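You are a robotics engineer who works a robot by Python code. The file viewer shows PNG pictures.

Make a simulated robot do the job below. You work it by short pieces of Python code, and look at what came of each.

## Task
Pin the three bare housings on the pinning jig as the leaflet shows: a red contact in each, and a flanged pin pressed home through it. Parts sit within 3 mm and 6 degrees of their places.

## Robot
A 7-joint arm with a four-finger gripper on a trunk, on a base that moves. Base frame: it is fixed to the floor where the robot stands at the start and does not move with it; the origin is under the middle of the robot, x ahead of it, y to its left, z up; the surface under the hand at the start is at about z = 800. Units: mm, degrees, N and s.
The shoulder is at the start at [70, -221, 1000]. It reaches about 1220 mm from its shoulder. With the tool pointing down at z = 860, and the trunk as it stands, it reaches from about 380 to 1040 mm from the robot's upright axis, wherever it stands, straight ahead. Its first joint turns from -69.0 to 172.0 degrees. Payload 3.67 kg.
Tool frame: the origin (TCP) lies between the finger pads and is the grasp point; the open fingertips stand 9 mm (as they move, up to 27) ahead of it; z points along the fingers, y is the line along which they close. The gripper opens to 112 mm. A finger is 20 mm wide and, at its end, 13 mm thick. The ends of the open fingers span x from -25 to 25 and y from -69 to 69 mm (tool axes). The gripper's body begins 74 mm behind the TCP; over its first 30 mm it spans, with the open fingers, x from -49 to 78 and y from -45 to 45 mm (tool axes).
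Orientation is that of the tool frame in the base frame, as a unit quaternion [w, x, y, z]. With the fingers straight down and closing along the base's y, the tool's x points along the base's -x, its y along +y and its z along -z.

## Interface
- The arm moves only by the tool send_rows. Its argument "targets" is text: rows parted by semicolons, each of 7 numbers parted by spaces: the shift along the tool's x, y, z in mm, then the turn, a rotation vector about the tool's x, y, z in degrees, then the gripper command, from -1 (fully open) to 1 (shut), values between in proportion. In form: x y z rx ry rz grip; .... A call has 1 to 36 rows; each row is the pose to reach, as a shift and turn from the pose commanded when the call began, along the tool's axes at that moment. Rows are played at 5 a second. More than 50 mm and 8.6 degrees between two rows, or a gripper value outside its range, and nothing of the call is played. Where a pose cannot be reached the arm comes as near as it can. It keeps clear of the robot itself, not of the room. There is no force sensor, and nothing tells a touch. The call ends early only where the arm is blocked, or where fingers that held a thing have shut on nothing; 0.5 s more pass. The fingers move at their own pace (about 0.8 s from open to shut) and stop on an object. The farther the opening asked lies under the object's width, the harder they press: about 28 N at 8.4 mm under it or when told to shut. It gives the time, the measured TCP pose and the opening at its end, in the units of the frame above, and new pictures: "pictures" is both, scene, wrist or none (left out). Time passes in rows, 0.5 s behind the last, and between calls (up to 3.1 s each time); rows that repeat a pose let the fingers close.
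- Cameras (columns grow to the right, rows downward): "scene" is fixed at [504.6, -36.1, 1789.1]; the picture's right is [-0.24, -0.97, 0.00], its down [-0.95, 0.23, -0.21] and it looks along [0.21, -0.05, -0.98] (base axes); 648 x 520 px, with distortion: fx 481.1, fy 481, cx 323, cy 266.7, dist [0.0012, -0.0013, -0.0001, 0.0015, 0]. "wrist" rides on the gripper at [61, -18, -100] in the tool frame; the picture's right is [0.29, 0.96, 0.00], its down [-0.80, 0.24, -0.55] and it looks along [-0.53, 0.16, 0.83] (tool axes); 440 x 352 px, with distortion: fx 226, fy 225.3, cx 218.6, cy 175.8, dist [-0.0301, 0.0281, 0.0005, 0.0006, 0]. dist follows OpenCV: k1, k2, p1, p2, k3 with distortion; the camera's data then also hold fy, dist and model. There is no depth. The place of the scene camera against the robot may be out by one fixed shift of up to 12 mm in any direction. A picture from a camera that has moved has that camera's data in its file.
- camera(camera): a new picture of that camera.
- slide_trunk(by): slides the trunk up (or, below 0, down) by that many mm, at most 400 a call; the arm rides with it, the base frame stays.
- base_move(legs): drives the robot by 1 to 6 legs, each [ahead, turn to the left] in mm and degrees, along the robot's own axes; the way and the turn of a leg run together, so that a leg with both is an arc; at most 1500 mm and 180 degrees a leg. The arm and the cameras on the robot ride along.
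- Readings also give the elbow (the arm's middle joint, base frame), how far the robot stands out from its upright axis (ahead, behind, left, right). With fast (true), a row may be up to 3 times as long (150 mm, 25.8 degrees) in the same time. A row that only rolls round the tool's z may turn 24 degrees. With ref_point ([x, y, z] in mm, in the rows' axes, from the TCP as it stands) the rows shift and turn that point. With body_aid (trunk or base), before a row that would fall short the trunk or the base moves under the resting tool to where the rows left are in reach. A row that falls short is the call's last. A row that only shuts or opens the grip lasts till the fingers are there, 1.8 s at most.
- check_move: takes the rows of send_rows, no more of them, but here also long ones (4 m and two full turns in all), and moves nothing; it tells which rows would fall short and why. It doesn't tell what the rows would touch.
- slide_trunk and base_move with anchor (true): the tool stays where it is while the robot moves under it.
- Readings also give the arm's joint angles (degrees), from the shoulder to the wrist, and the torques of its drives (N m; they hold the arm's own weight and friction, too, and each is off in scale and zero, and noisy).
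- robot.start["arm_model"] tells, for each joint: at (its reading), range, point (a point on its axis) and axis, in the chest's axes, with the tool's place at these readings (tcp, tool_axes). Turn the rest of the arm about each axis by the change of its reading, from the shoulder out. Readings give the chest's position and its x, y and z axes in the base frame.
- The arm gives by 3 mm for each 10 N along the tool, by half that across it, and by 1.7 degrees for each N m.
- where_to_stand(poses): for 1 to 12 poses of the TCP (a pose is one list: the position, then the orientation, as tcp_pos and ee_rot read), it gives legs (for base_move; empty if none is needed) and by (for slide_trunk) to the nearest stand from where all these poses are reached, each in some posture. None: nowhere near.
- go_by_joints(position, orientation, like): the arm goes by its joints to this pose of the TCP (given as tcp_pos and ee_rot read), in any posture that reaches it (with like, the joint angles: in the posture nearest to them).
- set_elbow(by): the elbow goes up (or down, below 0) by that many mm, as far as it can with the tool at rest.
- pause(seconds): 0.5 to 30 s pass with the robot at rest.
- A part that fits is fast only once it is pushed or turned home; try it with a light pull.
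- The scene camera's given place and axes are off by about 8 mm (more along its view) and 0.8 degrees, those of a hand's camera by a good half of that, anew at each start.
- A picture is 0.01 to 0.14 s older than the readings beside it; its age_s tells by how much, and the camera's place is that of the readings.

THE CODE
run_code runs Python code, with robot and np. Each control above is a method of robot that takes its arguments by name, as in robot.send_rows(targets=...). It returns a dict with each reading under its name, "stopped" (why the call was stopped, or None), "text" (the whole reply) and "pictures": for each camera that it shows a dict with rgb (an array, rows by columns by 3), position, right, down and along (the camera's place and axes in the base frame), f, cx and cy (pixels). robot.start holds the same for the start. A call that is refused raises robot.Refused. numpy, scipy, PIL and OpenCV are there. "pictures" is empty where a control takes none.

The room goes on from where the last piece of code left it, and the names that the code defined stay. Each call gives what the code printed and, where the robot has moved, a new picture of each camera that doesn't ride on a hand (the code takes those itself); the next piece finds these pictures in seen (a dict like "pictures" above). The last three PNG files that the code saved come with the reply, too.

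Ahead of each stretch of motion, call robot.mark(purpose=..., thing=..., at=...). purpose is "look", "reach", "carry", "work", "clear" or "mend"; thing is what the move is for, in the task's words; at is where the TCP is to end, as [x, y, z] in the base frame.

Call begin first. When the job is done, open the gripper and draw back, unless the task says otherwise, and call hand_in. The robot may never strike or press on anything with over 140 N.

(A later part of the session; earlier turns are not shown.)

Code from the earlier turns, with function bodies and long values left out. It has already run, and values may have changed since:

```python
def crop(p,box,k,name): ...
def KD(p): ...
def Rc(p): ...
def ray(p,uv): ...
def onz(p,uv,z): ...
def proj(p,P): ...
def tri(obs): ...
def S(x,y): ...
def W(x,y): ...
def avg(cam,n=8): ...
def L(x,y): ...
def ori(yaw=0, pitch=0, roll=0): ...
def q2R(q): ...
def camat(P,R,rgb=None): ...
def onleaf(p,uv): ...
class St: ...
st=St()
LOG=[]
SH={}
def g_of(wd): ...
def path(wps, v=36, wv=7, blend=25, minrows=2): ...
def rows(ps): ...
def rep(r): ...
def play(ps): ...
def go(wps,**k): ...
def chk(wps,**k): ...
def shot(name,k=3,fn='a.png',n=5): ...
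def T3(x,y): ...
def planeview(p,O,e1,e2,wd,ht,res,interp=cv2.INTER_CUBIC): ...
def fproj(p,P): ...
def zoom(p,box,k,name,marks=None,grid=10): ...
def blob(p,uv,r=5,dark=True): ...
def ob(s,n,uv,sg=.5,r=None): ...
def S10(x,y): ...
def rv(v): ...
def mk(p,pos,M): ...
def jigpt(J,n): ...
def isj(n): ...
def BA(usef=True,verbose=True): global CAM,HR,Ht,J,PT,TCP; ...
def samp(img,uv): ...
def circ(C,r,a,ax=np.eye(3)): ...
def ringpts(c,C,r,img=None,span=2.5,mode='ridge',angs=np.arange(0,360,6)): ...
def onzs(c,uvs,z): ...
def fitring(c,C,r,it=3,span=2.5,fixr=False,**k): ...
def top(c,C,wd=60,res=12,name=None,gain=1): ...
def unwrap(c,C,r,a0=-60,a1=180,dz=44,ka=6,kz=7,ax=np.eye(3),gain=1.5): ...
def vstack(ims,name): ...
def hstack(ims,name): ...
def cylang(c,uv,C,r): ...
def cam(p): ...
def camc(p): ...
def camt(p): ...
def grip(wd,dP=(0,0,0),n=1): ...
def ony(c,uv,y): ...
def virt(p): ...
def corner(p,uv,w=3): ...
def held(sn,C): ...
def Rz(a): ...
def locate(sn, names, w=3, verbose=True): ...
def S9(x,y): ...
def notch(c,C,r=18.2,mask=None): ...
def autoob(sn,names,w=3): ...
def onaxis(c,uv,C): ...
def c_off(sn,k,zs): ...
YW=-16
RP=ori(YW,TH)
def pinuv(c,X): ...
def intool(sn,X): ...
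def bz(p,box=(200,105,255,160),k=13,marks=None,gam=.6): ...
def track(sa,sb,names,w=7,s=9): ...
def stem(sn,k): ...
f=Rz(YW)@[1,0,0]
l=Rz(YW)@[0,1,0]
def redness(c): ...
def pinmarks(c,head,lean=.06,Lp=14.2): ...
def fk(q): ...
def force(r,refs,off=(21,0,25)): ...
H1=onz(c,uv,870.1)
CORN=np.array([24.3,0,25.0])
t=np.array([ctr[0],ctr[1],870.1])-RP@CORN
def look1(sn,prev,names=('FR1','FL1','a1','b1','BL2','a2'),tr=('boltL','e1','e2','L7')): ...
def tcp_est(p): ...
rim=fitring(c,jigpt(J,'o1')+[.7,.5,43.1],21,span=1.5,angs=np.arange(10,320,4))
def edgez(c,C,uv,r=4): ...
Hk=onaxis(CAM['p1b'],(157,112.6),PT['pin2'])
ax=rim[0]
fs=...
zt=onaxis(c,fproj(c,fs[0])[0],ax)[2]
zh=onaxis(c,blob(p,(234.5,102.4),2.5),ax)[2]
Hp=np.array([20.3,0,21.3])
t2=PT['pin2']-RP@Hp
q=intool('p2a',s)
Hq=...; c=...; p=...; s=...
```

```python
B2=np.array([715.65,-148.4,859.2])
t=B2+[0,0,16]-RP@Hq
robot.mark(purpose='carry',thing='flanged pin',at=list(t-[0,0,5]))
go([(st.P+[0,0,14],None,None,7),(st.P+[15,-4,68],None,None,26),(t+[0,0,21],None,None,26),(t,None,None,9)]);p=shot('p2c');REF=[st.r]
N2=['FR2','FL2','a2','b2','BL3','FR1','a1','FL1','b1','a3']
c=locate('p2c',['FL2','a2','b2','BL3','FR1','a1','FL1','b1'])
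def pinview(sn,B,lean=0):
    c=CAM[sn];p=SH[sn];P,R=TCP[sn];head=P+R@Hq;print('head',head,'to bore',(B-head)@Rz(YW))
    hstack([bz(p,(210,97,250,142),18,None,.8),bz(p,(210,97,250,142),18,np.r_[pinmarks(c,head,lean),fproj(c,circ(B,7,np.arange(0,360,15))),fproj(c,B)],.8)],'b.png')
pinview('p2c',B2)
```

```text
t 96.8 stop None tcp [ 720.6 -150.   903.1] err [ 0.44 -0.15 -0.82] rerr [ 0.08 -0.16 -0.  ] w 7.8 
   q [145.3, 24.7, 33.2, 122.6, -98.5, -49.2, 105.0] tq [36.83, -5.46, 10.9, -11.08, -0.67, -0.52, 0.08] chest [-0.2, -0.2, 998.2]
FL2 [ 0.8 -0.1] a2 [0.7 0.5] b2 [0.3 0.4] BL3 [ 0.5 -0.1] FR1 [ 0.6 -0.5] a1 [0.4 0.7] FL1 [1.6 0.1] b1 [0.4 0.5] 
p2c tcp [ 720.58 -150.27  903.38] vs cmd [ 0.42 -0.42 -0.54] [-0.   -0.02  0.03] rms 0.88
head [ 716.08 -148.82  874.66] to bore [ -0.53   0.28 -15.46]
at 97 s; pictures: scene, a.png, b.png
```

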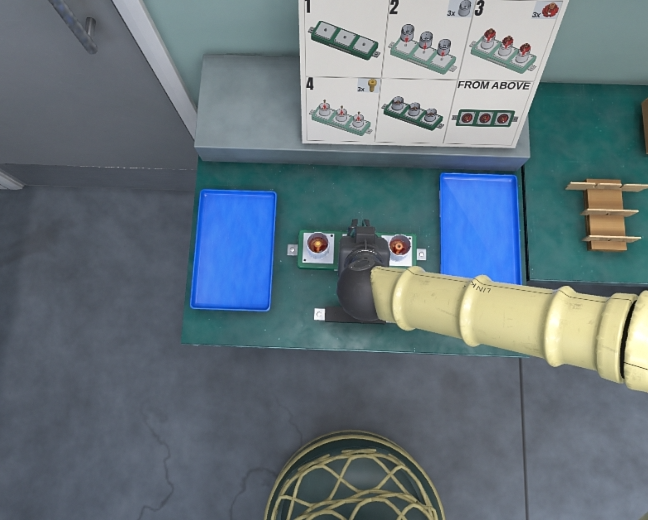

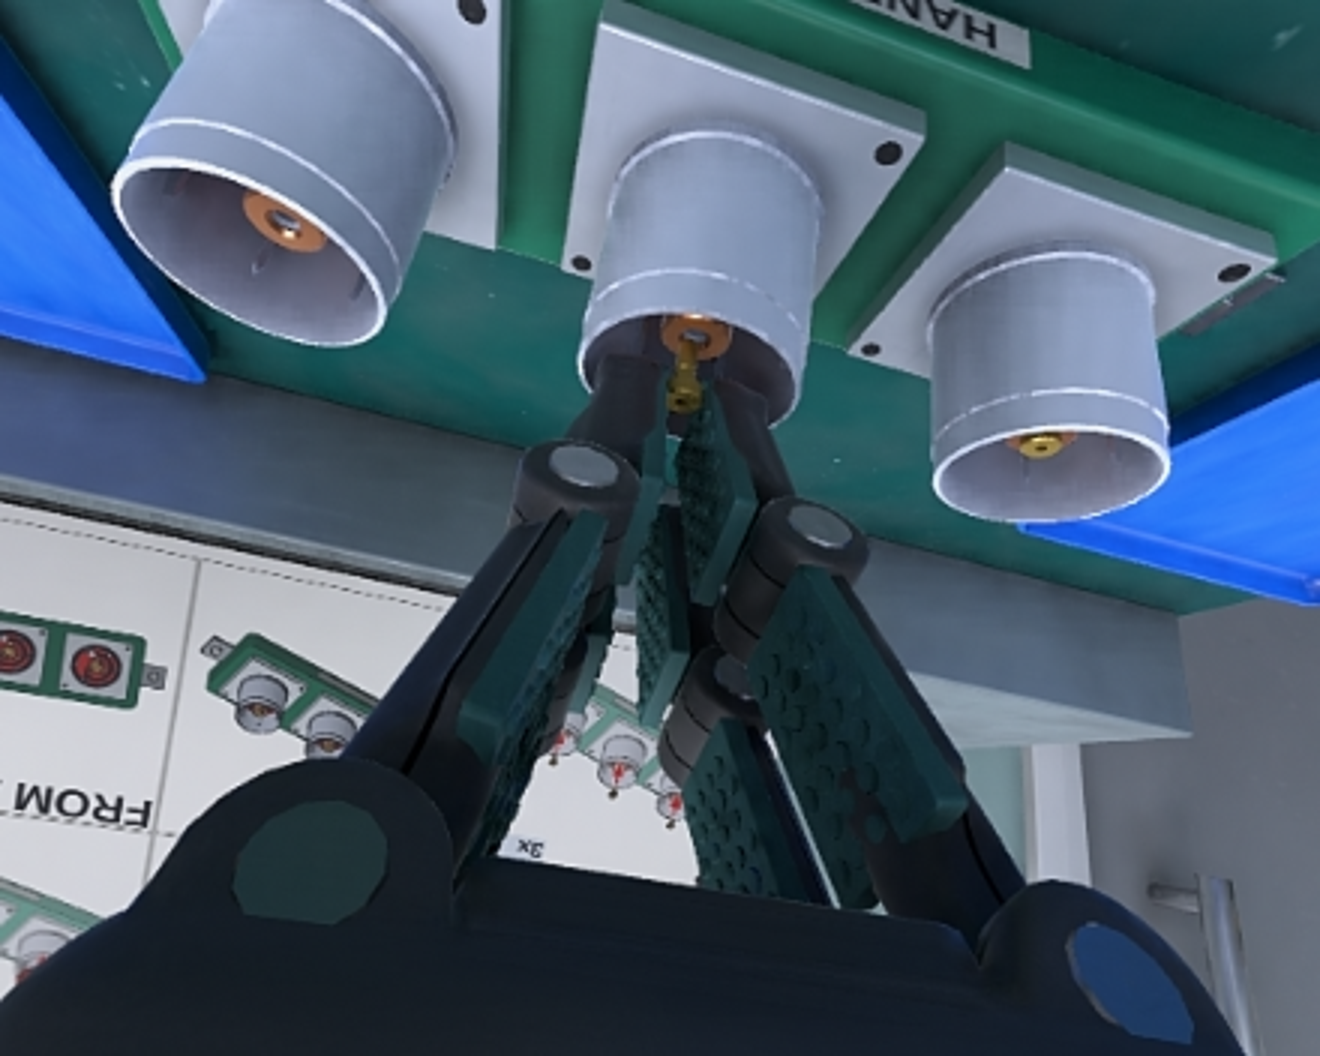

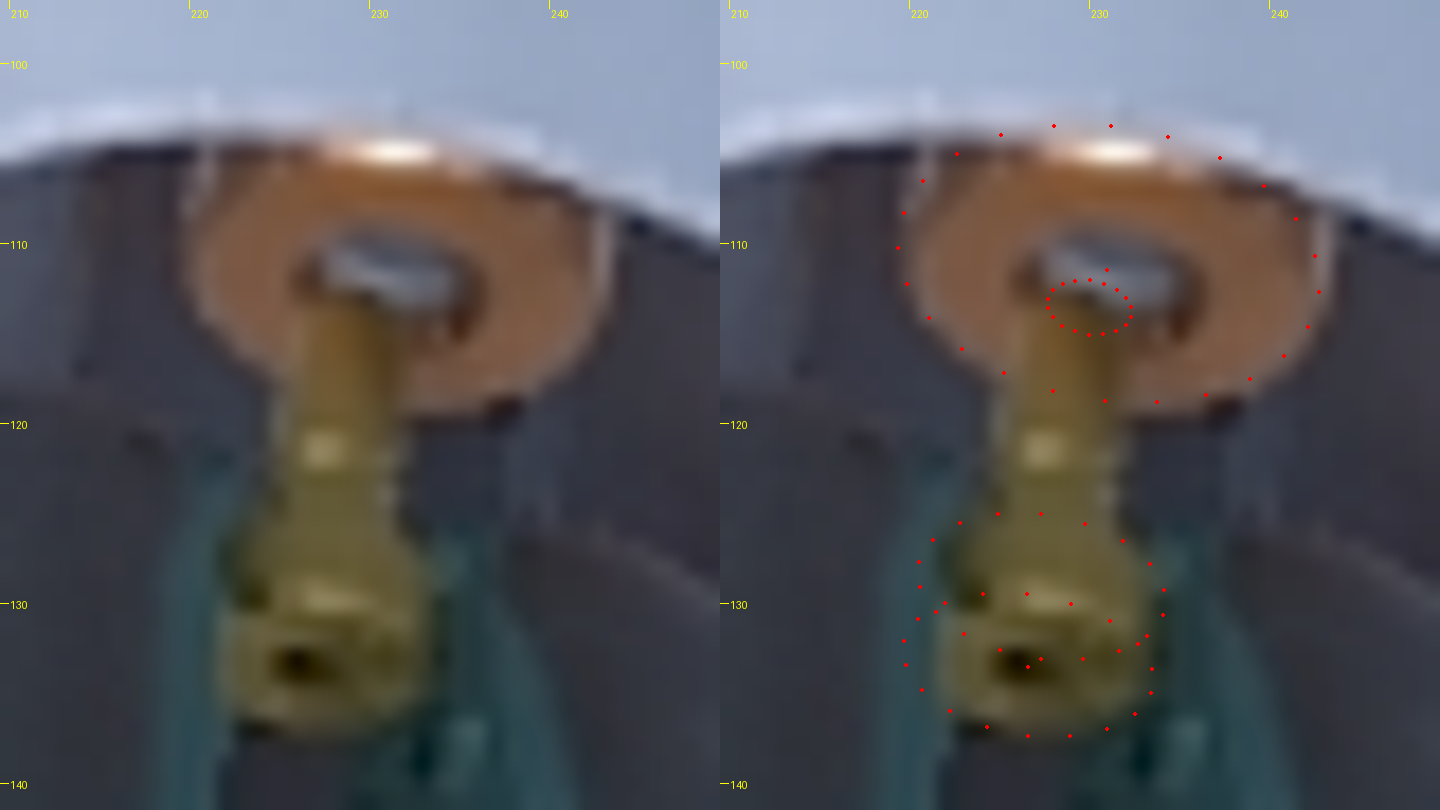

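```python
play([(st.P+.9*l-.1*f+[0,0,-.3],RP,st.g),(st.P+.9*l-.1*f+[0,0,-1.8],RP,st.g)]);p=shot('p2d',fn=None);print(force(st.r,REF))
c=locate('p2d',['FL2','a2','b2','BL3','FR1','a1','b1','a3']);pinview('p2d',B2)
```

```text
t 97.4 stop None tcp [ 720.4 -148.9  902.7] err [0.09 0.06 0.58] rerr [ 0.08 -0.16 -0.  ] w 7.8 
   q [145.1, 24.6, 33.1, 122.6, -98.7, -49.2, 105.3] tq [35.57, -5.15, 10.68, -10.44, -0.65, -0.27, 0.14] chest [-0.2, -0.3, 998.2]
[-0.75 -0.94  2.11]
FL2 [0.6 0.7] a2 [0.5 1.3] b2 [0.1 1. ] BL3 [0.  0.6] FR1 [0.2 0.2] a1 [1.  0.8] b1 [0.2 0.6] 
p2d tcp [ 720.75 -149.3   901.35] vs cmd [ 0.44 -0.35 -0.78] [ 0.03 -0.07 -0.05] rms 0.7
head [ 716.27 -147.83  872.62] to bore [ -0.44  -0.72 -13.42]
at 97 s; pictures: scene, b.png
```

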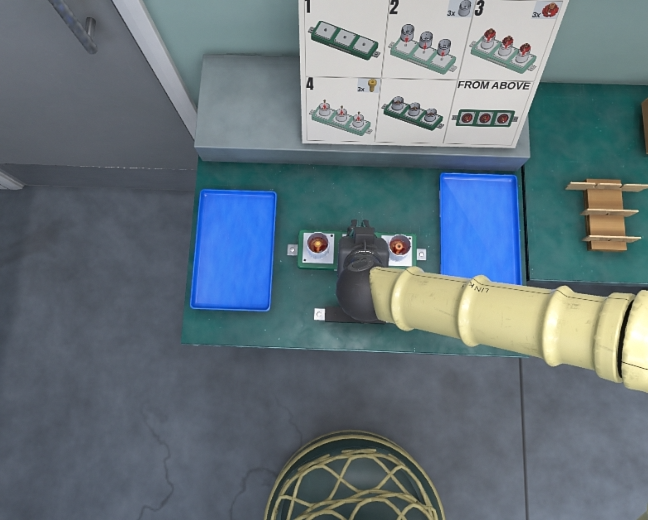

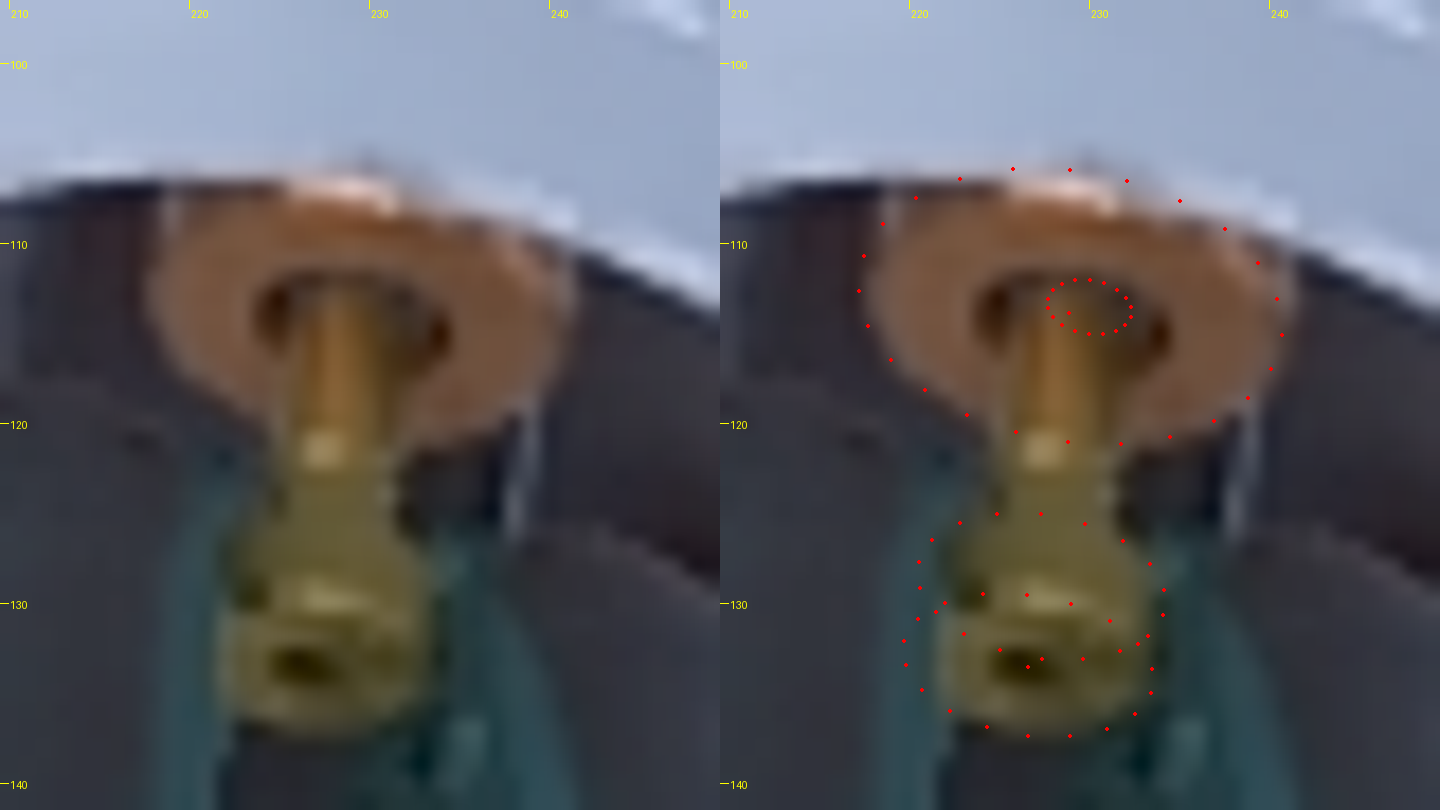

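```python
robot.mark(purpose='work',thing='flanged pin',at=list(st.P+[0,0,-3]))
go([(st.P-.2*l+[0,0,-5],None,None,3)]);p=shot('p2e',fn=None);print(force(st.r,REF))
c=locate('p2e',['FL2','a2','b2','BL3','FR1','a1','b1','a3']);pinview('p2e',B2)
```

```text
t 98.5 stop None tcp [ 720.7 -150.   898.6] err [ 0.45 -0.85  1.48] rerr [ 0.09 -0.31 -0.12] w 7.8 
   q [144.8, 24.5, 33.0, 122.7, -99.3, -49.0, 105.8] tq [33.42, -4.8, 8.86, -8.05, -0.16, -0.45, 0.1] chest [-0.4, -0.2, 998.2]
[0.35 0.59 5.38]
FL2 [-0.   0.1] a2 [-0.2  0.8] b2 [-0.1  0.7] BL3 [0.1 0.2] FR1 [-0.5 -0.2] a1 [0.1 0.5] b1 [-0.1  0.2] 
p2e tcp [ 720.58 -149.3   897.66] vs cmd [ 0.33 -0.15  0.54] [ 0.02 -0.11 -0.08] rms 0.65
head [ 716.13 -147.84  868.93] to bore [-0.3  -0.67 -9.73]
at 99 s; pictures: scene, b.png
```

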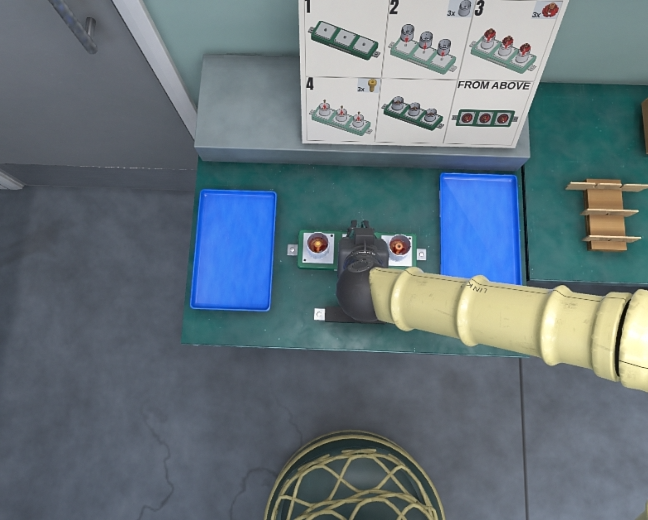

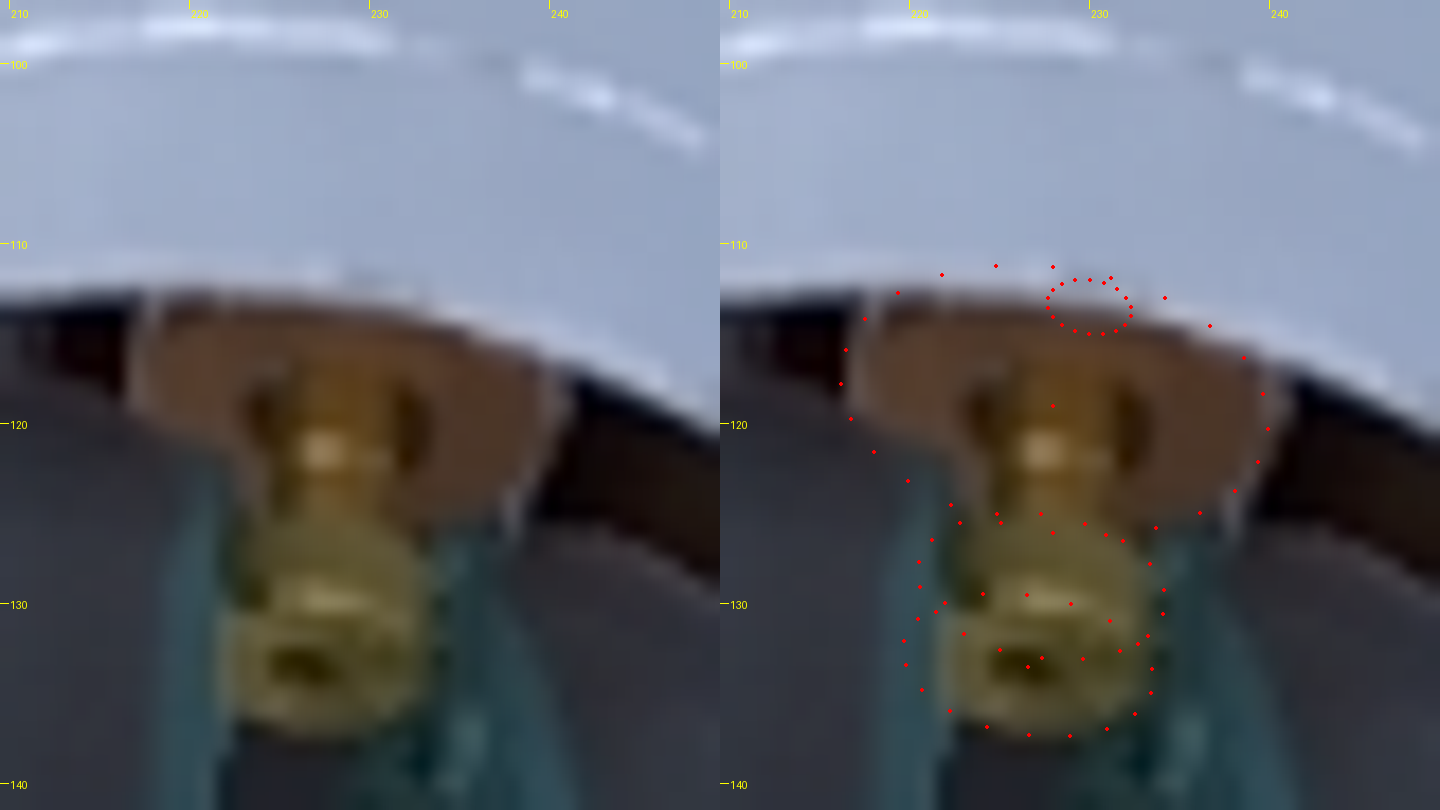

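```python
grip(12.5,dP=[0,0,1.5])
t=np.array([B2[0],B2[1]+.3,869.2])-.3*f-RP@CORN
go([(st.P+[0,0,7],None,None,5),(t+[0,0,3.5],None,None,5)])
grip(0);p=shot('p2f',fn=None);REF=[LOG[-1][3],LOG[-2][3]]
c=locate('p2f',['FL2','a2','b2','BL3','FR1','a1','b1'])
P,R=TCP['p2f'];print(P+R@CORN)
hstack([bz(SH['p1k'],(205,90,255,140),14),bz(p,(205,90,255,140),14)],'b.png')
```

```text
t 99.2 stop None tcp [ 720.6 -150.4  898.5] err [ 0.35 -1.25 -0.12] rerr [ 0.08 -0.16 -0.  ] w 12.5 
   q [144.9, 24.5, 32.9, 122.8, -99.3, -49.0, 105.8] tq [35.67, -4.98, 10.31, -10.54, -0.69, -0.54, 0.01] chest [-0.3, -0.3, 998.2]
t 100.5 stop None tcp [ 721.2 -151.   906.3] err [ 0.49 -1.45 -0.82] rerr [ 0.11 -0.17 -0.11] w 12.5 
   q [145.6, 24.6, 33.1, 122.5, -98.0, -49.1, 104.7] tq [36.19, -3.69, 10.88, -10.58, -0.59, -0.45, 0.03] chest [-0.3, -0.2, 998.2]
t 101.0 stop None tcp [ 721.3 -151.3  906.1] err [ 0.59 -1.75 -1.02] rerr [ 0.11 -0.17 -0.11] w 0.3 
   q [145.6, 24.6, 33.1, 122.5, -98.0, -49.1, 104.6] tq [35.57, -5.35, 11.21, -11.29, -0.72, -0.43, 0.17] chest [-0.2, -0.3, 998.2]
FL2 [-0.2 -0.6] a2 [-0.4 -0.1] b2 [-0.7 -0. ] BL3 [-0.5 -0.5] FR1 [-0.6 -1. ] a1 [ 0.1 -0. ] b1 [-0.3 -0.1] 
p2f tcp [ 721.35 -149.64  906.56] vs cmd [ 0.64 -0.09 -0.55] [ 0.02 -0.06 -0.05] rms 0.61
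[ 716.04 -148.09  872.14]
at 101 s; pictures: scene, b.png
```

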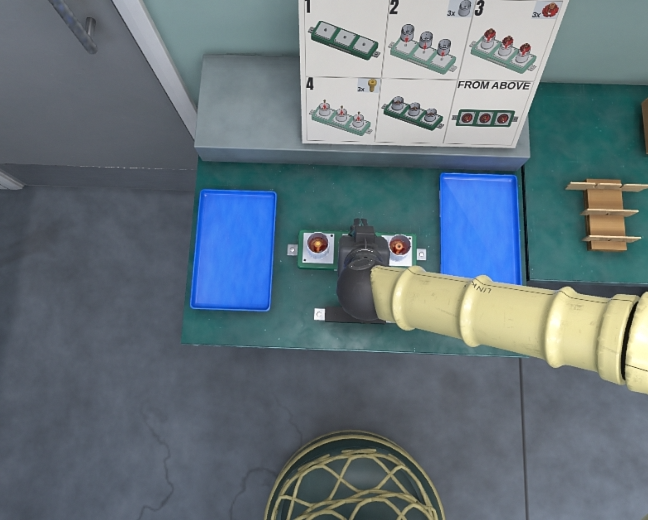

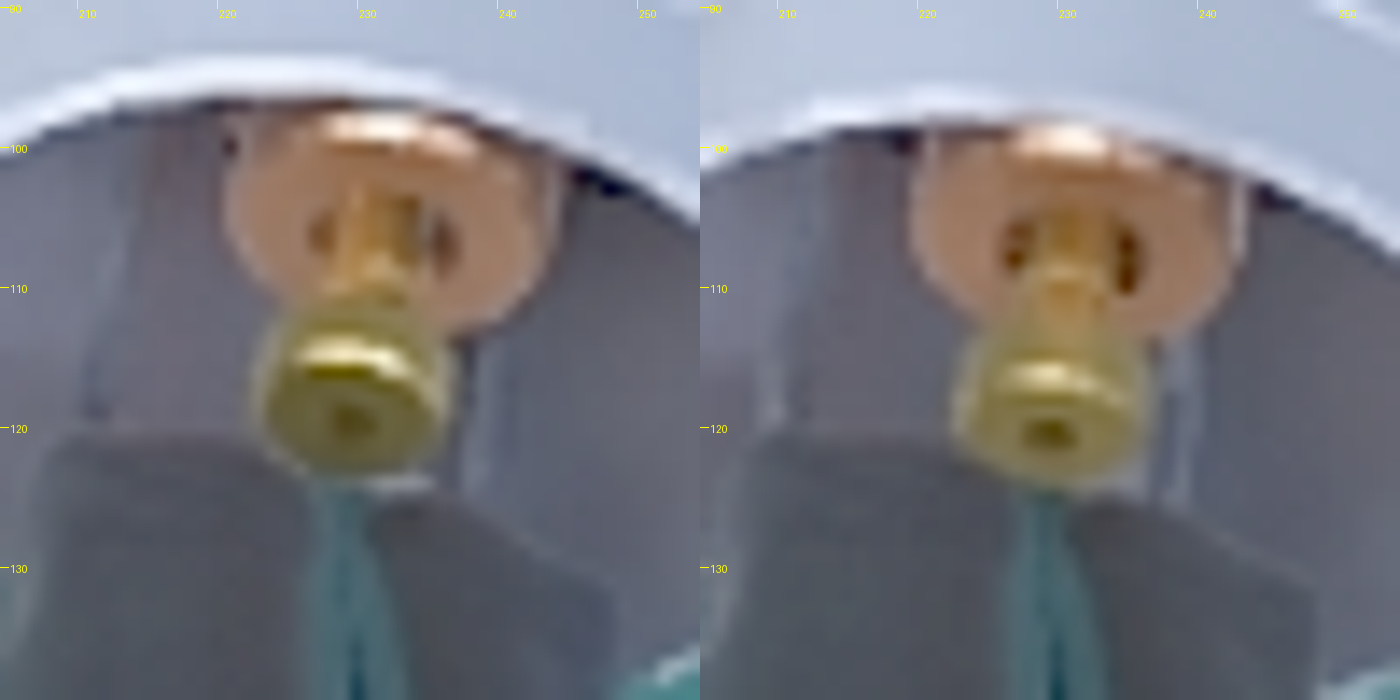

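```python
e=t-1.5*f+[0,-.6,0];e[2]=884.5
go([(t-.6*f,None,None,4),(e,None,None,3)]);p=shot('p2g',fn=None);print(force(st.r,REF))
c=locate('p2g',['FL2','a2','b2','BL3','FR1','a1','b1','a3']);P,R=TCP['p2g'];print(P+R@CORN)
hstack([bz(SH['p1n'],(205,100,250,140),16,None,.7),bz(p,(205,100,250,140),16,None,.7)],'a.png')
```

```text
t 103.0 stop None tcp [ 719.8 -149.8  897.2] err [ 0.53 -0.06 12.7 ] rerr [-0.04 -0.99  0.  ] w 0.3 
   q [144.7, 24.5, 32.9, 123.0, -100.7, -49.1, 107.1] tq [11.34, -7.72, 1.13, 4.71, 3.51, 1.41, 0.13] chest [-0.1, -1.9, 1000.7]
[ 5.54 -0.78 36.6 ]
FL2 [-0.7 -1.5] a2 [-0.7 -0.8] b2 [-0.3 -0.4] BL3 [-0.3 -1. ] FR1 [-1.1 -1.8] a1 [-0.6 -1.3] b1 [-0.7 -0.1] a3 [-0. -0.] 
p2g tcp [ 719.7  -149.04  897.07] vs cmd [ 0.43  0.7  12.57] [ 0.04 -0.94 -0.12] rms 1.04
[ 714.92 -147.47  862.57]
at 103 s; pictures: scene, a.png
```

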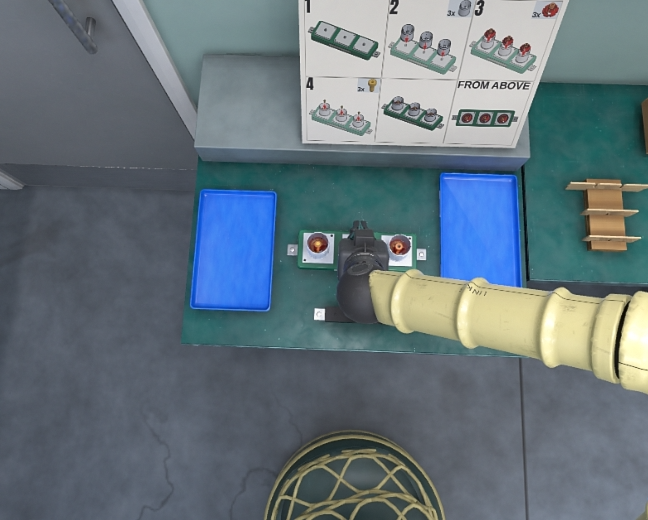

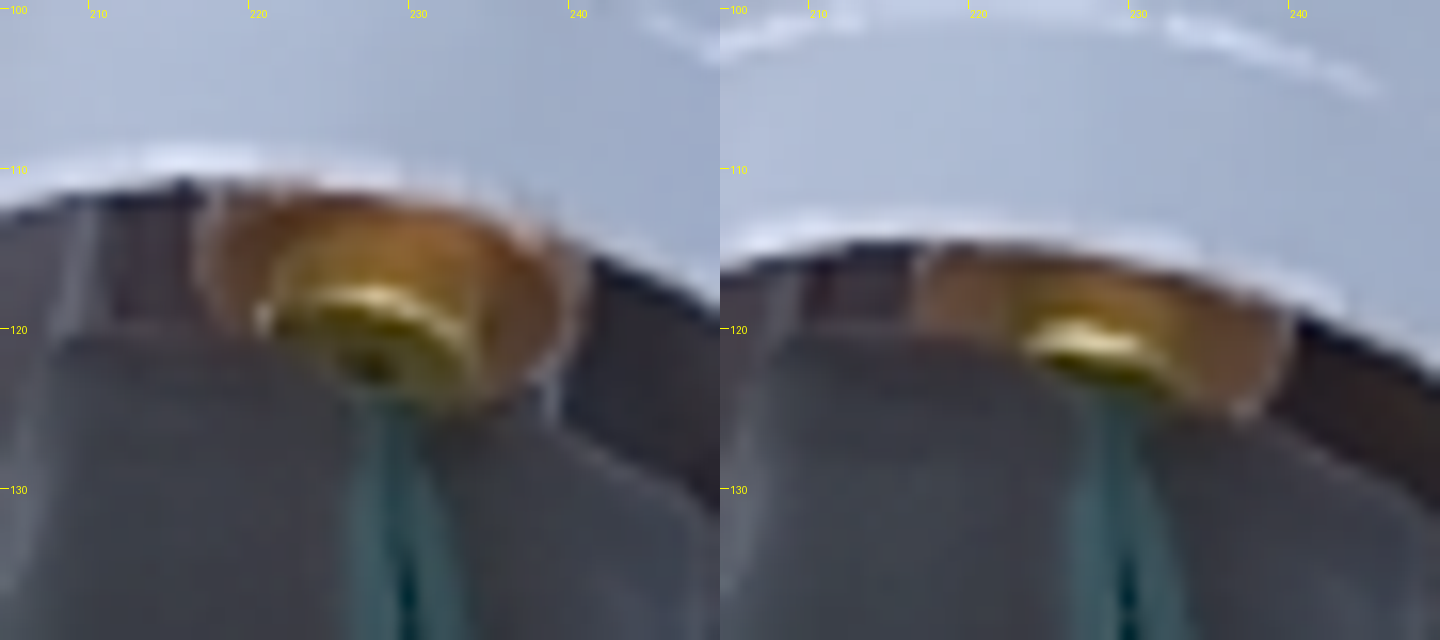

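```python
robot.mark(purpose='clear',thing='flanged pin',at=list(t+[0,0,9]))
go([(t-.6*f+[0,0,9],None,None,10)]);p=shot('p2h',fn=None)
c=locate('p2h',['FL2','a2','b2','BL3','FR1','a1','b1'])
hstack([bz(SH['p1o'],(212,85,252,125),18,None,.8),bz(p,(212,85,252,125),18,None,.8)],'b.png')
t2=PT['pin3']-RP@Hp
robot.mark(purpose='reach',thing='flanged pin',at=list(t2))
go([(st.P+[-3,0,10],None,None,12),(t2+[18,0,62],None,g_of(21),28),(t2+[0,0,14],None,None,18),(t2,None,None,8)]);p=shot('p3a')
```

```text
t 104.5 stop None tcp [ 720.1 -151.1  912.6] err [-0.04 -1.71 -0.02] rerr [ 0.07 -0.27  0.  ] w 0.3 
   q [145.9, 25.1, 33.5, 122.5, -97.5, -49.5, 104.0] tq [35.72, -5.28, 10.1, -10.81, -0.81, -0.46, 0.1] chest [-0.1, 0.3, 1000.8]
FL2 [-0.4  0. ] a2 [-0.7  0.8] b2 [-0.7  0.7] BL3 [-0.4  0.1] FR1 [-0.9 -0.3] a1 [0.1 0.2] b1 [-0.4  0.4] 
p2h tcp [ 720.23 -149.58  912.06] vs cmd [ 0.09 -0.2  -0.56] [ 0.04 -0.09 -0.09] rms 0.73
t 107.1 stop None tcp [ 584.3 -153.4  854.6] err [ 0.65 -0.87  0.01] rerr [-0.12 -0.02 -0.07] w 21.4 
   q [147.2, 26.1, 32.9, 140.7, -110.2, -53.8, 124.1] tq [30.88, -5.93, 9.56, -7.77, -0.68, -0.88, 0.11] chest [-0.6, -0.6, 1000.1]
at 107 s; pictures: scene, b.png, a.png
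```

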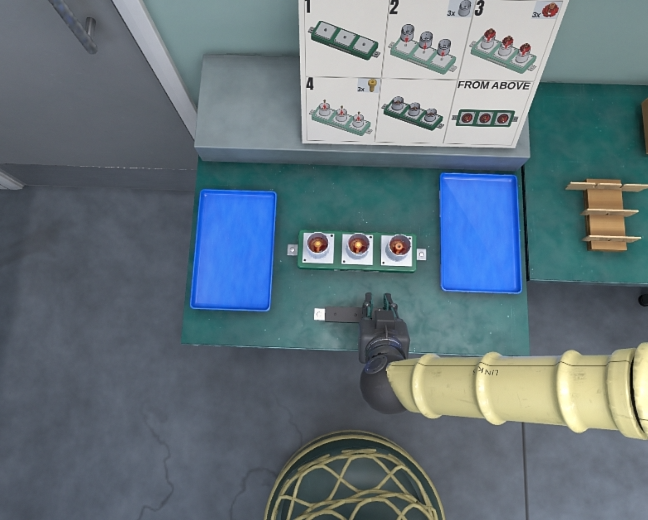

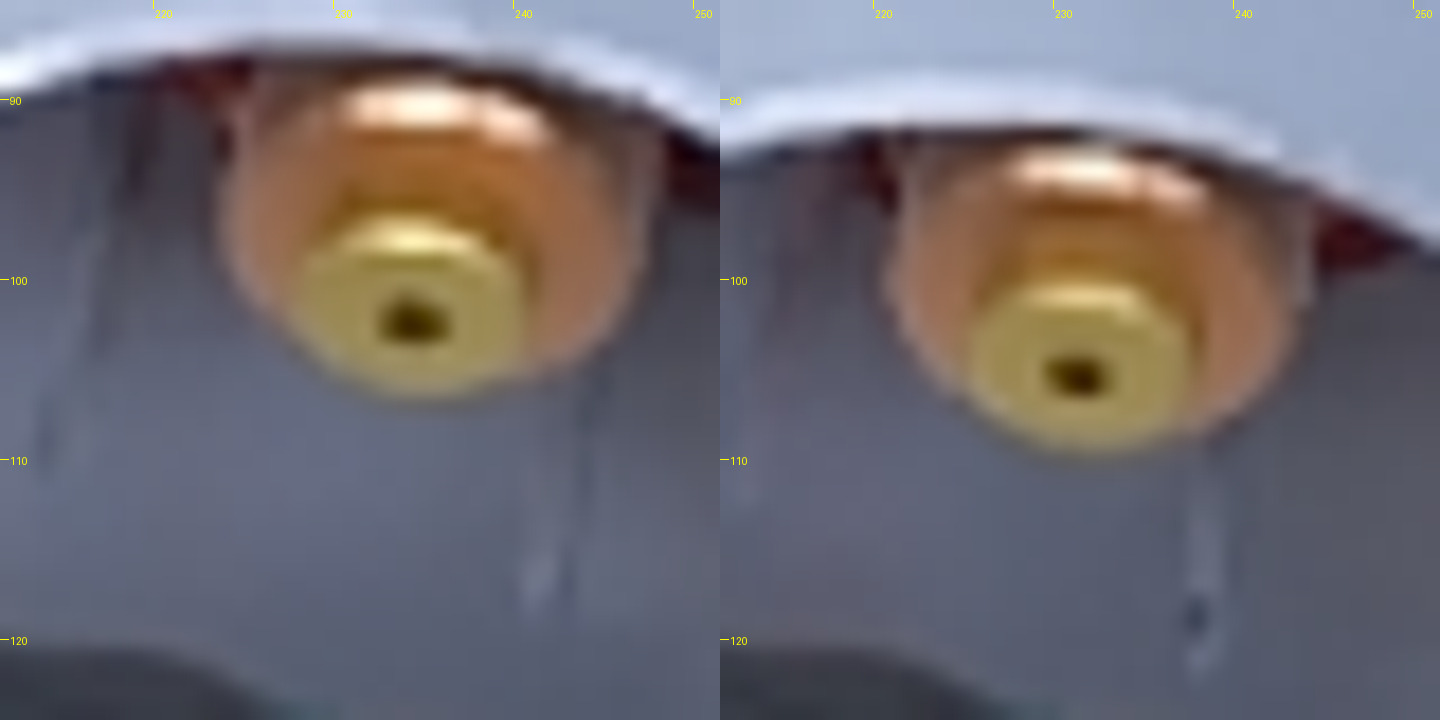

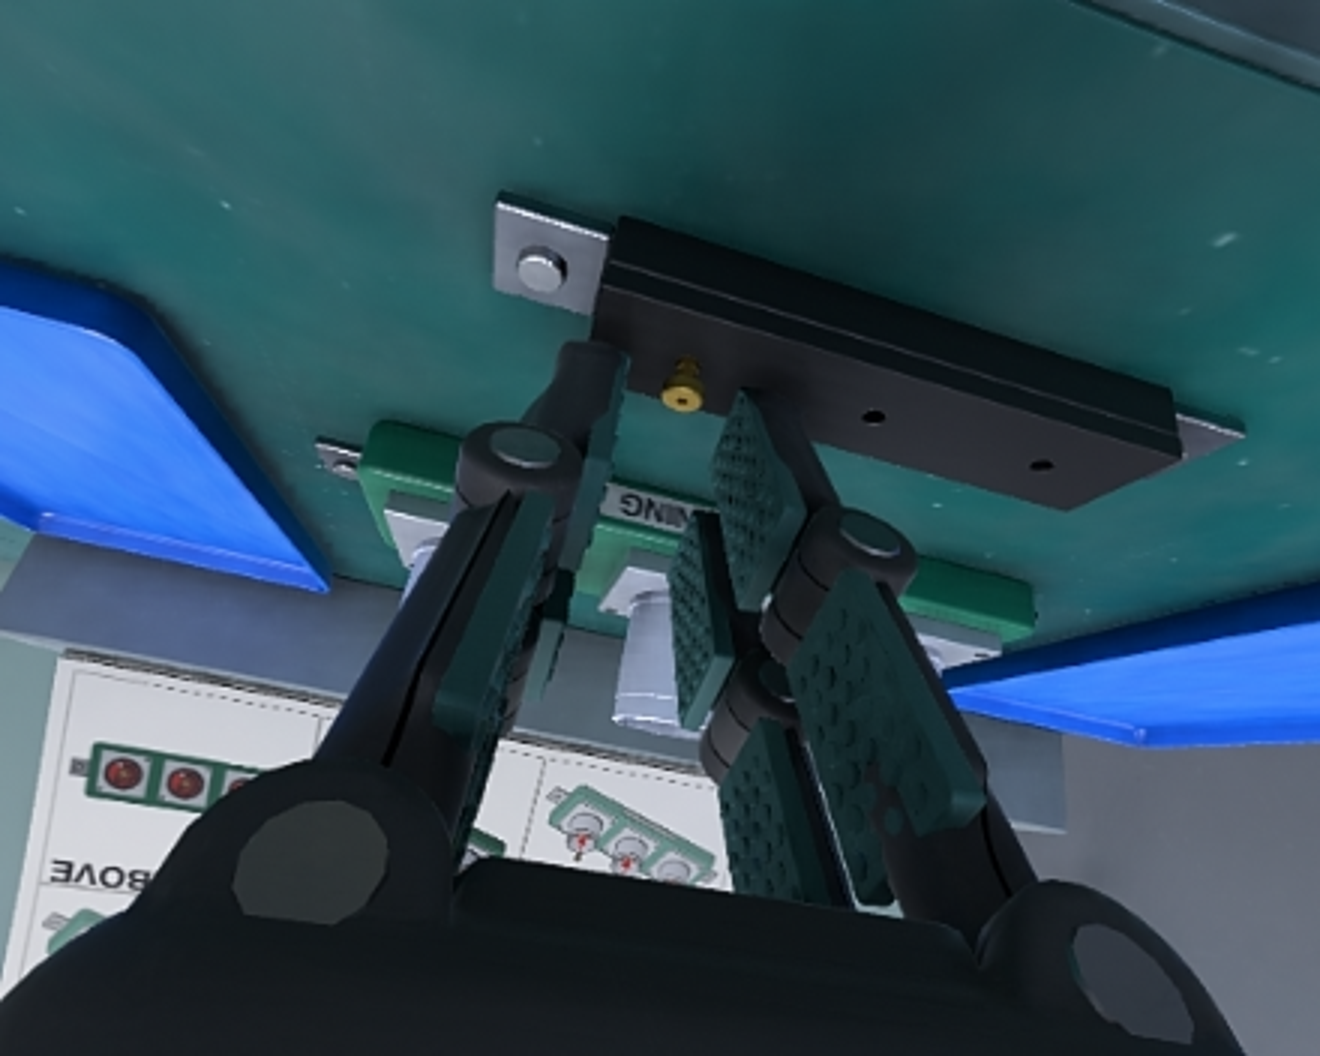

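```python
ob('p3a','pin3',T3(682,401),.25,2.4)
for n,uv in [('rFR',(600,283)),('rFL',(1183,460)),('tFL',(1247,434)),('FR3',(384,510)),('FR2',(627,566)),('rbolt',(540,273))]: ob('p3a',n,T3(*uv))
c=locate('p3a',[]);s=onz(c,blob(p,T3(682,401),2.4),PT['pin3'][2]);q=intool('p3a',s);print(q)
assert q[2]<22.2 and abs(q[1])<1 and 19<q[0]<21.5
grip(1.5);p=shot('p3b',fn=None)
track('p3a','p3b',['rFR','rFL','tFL','FR3','rbolt']);c=locate('p3b',[])
uv=blob(p,(226.4,133.2),2.6);s=onz(c,uv,PT['pin3'][2]);Hq=intool('p3b',s);print(-(s-PT['pin3'])@Rz(YW),Hq)
hstack([bz(SH['p3a']),bz(p)],'c.png')
assert 7<st.r['grip_width']<9.5
B3=np.array([694.8,-223.5,859.2])
t=B3+[0,0,16.3]+.3*l-RP@Hq
robot.mark(purpose='carry',thing='flanged pin',at=list(t-[0,0,5]))
go([(st.P+[0,0,14],None,None,7),(st.P+[15,-8,68],None,None,26),(t+[0,0,21],None,None,26),(t,None,None,9)]);p=shot('p3c');REF=[st.r]
N3=['FL3','a3','b3','FR2','a2','b2','FR1']
c=locate('p3c',N3);pinview('p3c',B3)
```

```text
p3a tcp [ 583.88 -152.9   854.17] vs cmd [ 0.23 -0.37 -0.42] [-0.32 -0.01 -0.03] rms 1.31
[20.57  0.29 20.58]
t 107.6 stop None tcp [ 584.4 -153.5  854.5] err [ 0.75 -0.97 -0.09] rerr [-0.12 -0.02 -0.07] w 8.0 
   q [147.2, 26.1, 32.8, 140.7, -110.3, -53.8, 124.1] tq [30.74, -5.2, 8.98, -7.72, -0.53, -0.76, 0.09] chest [-0.6, -0.5, 1000.1]
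rFR [0.16 0.25] rFL [0.19 0.06] tFL [0.17 0.08] FR3 [-0.09  0.23] rbolt [0.03 0.01] 
p3b tcp [ 583.76 -153.4   853.72] vs cmd [ 0.11 -0.87 -0.87] [-0.17 -0.01  0.02] rms 1.18
[0.83 1.04 0.  ] [20.78 -0.15 19.89]
t 110.6 stop None tcp [ 699.8 -225.6  903.5] err [-0.52 -0.98 -0.22] rerr [-0.01 -0.04 -0.04] w 8.0 
   q [149.7, 32.0, 27.1, 126.7, -101.6, -48.0, 100.9] tq [33.48, -9.92, 11.85, -9.96, -0.63, -0.49, 0.1] chest [-0.6, -0.7, 1000.0]
FL3 [ 0. -0.] a3 [-0.2  3.5] b3 [0.6 2.1] FR2 [-0.8  2.6] a2 [-0.3  2.8] b2 [-0.2  1.9] 
p3c tcp [ 699.57 -225.09  902.92] vs cmd [-0.75 -0.47 -0.8 ] [-0.07  0.04 -0.03] rms 1.95
head [ 694.11 -223.72  874.7 ] to bore [  0.6   0.4 -15.5]
at 111 s; pictures: scene, c.png, a.png, b.png
```

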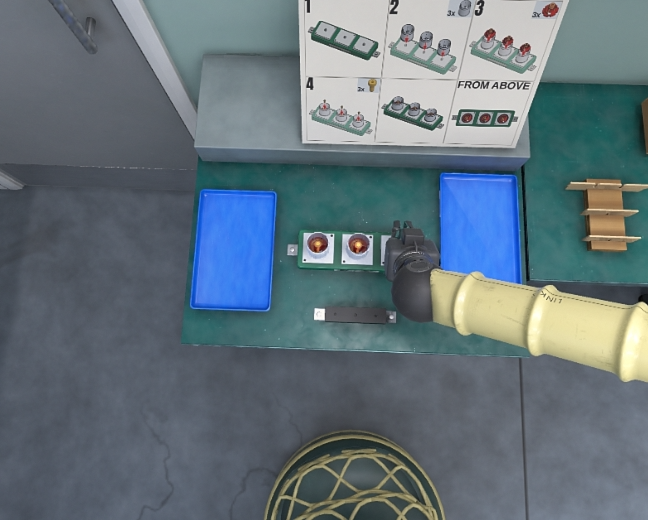

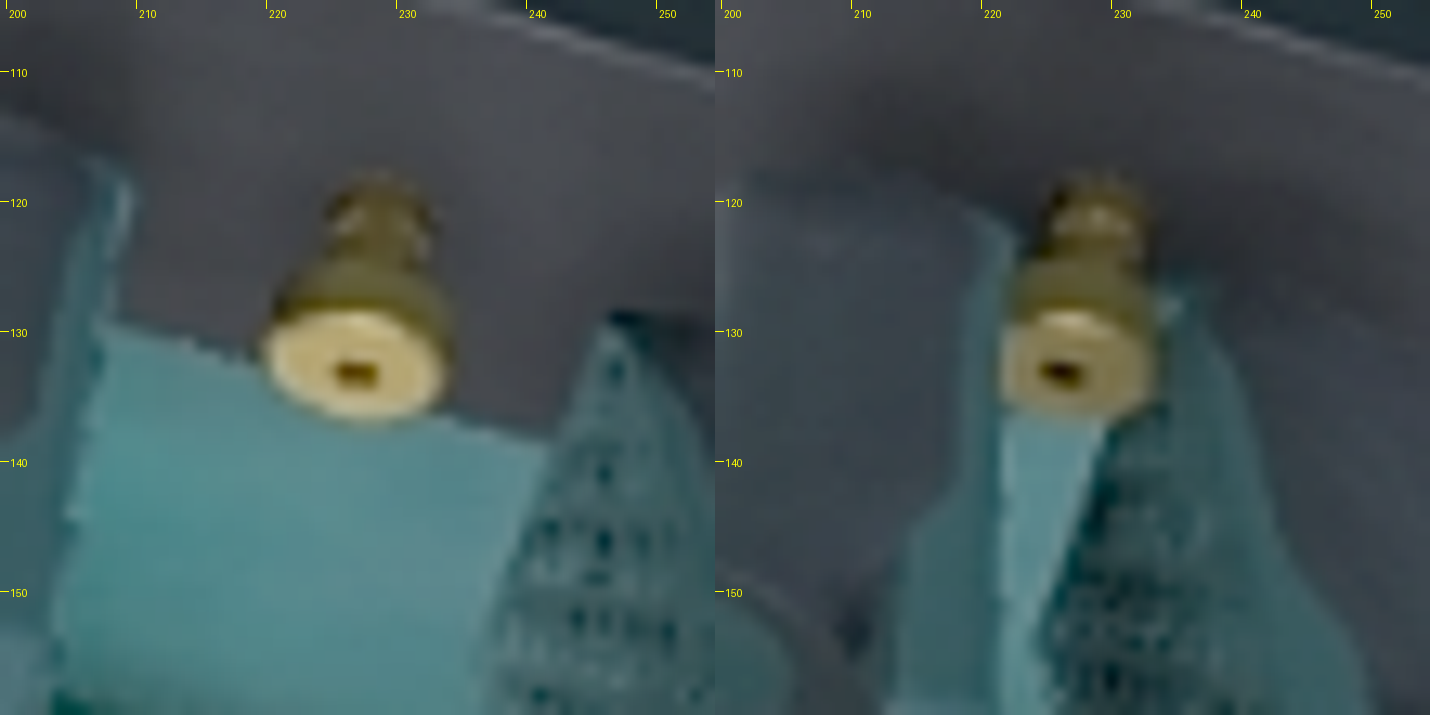

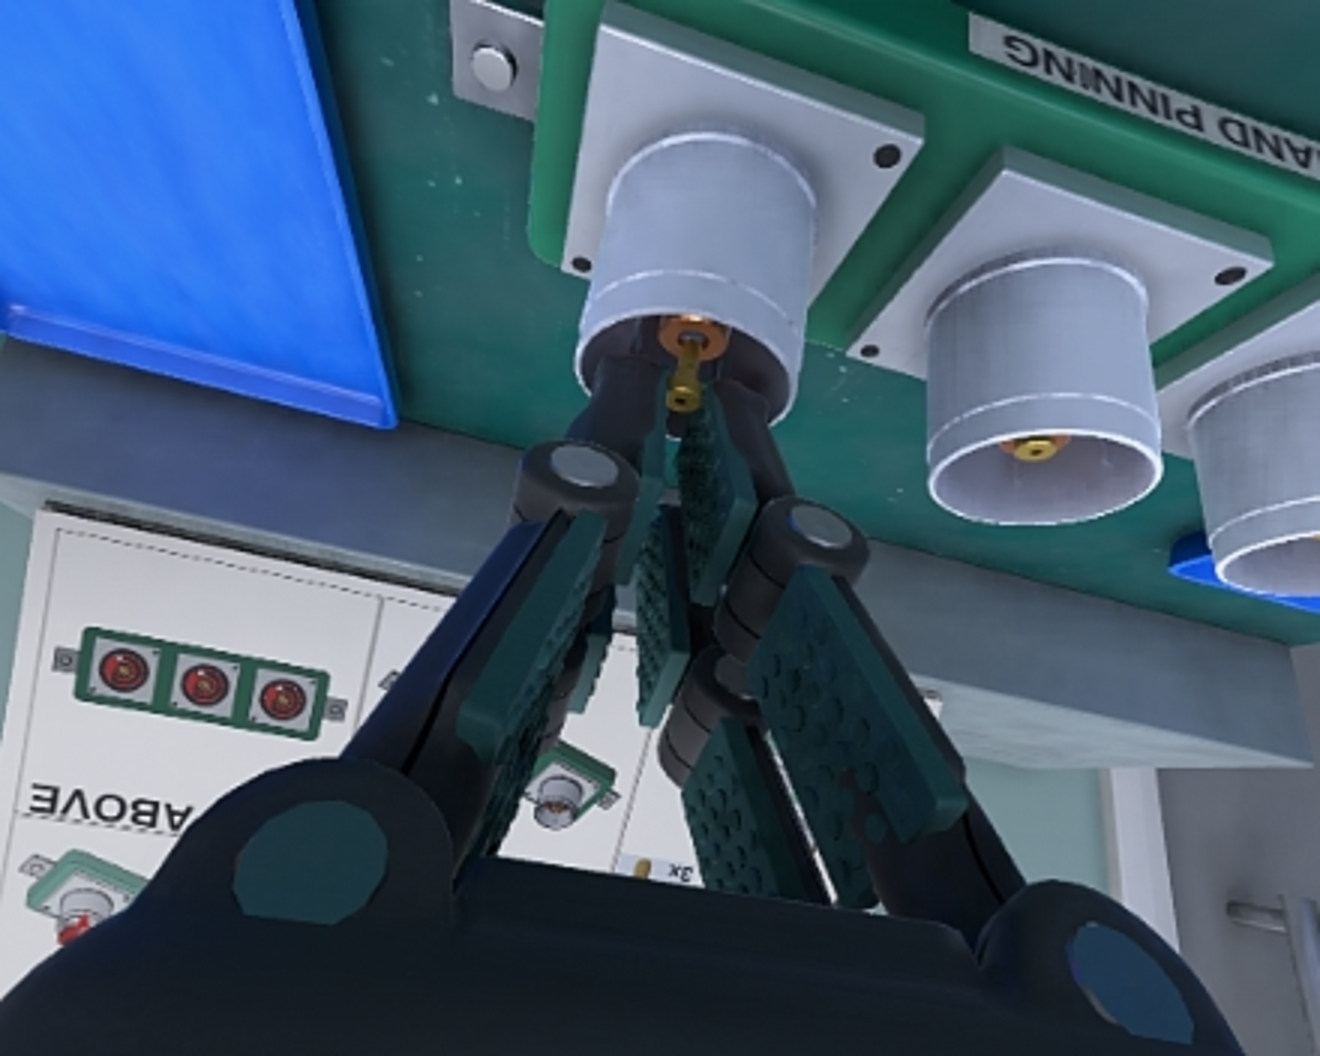

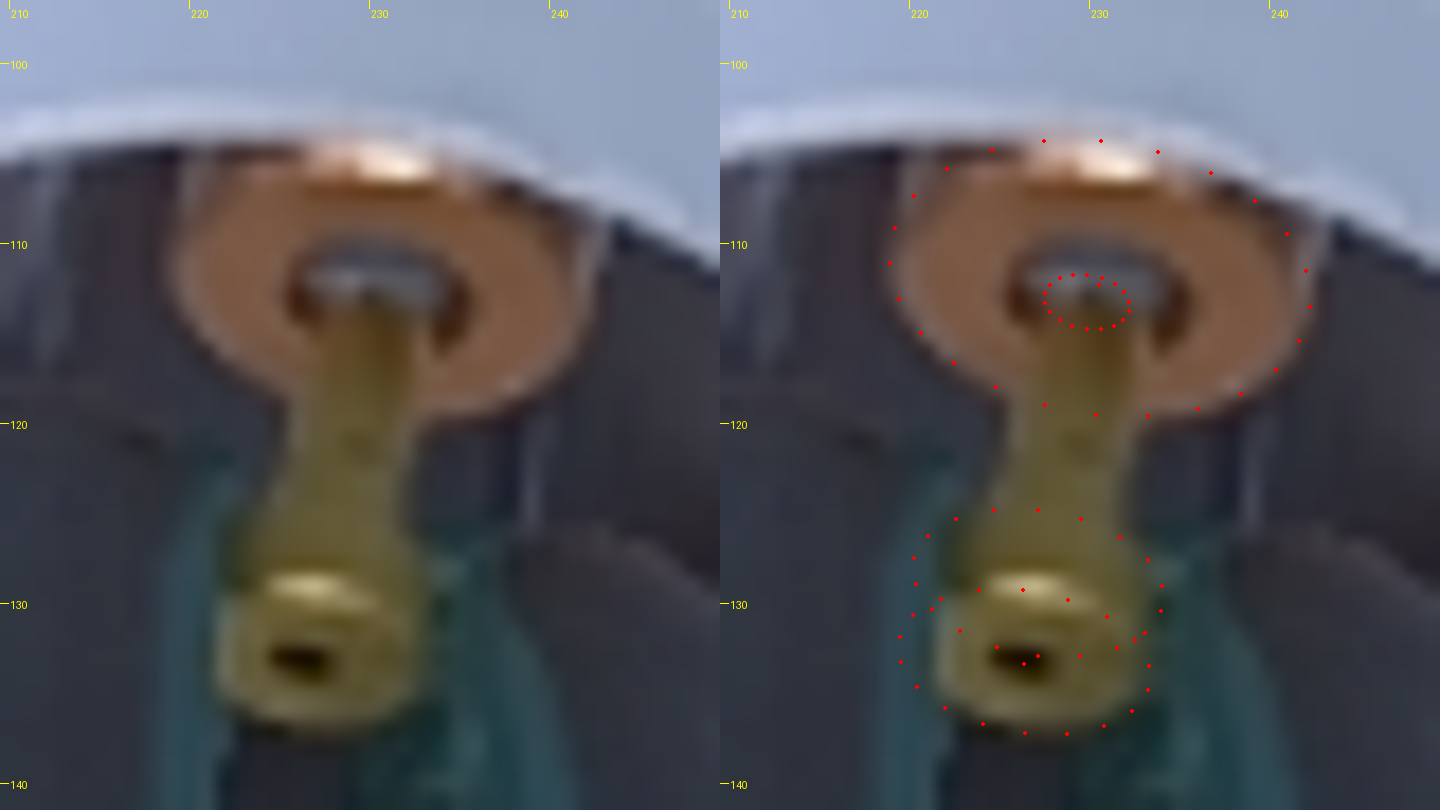

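```python
play([(st.P+.15*f+[0,0,-1.8],RP,st.g)]);p=shot('p3d',fn=None);print(force(st.r,REF))
hstack([bz(SH['p2d'],(210,97,250,142),18,None,.8),bz(p,(210,97,250,142),18,None,.8)],'b.png')
```

```text
t 111.1 stop None tcp [ 699.  -226.5  902.4] err [-1.46 -1.84  0.48] rerr [-0.12 -0.02 -0.07] w 8.0 
   q [149.5, 32.0, 27.0, 126.7, -101.9, -48.0, 101.1] tq [33.23, -10.49, 10.49, -9.47, -0.69, -0.48, 0.14] chest [-0.5, -0.6, 1000.1]
[-1.12 -0.02  1.64]
at 111 s; pictures: scene, b.png
```

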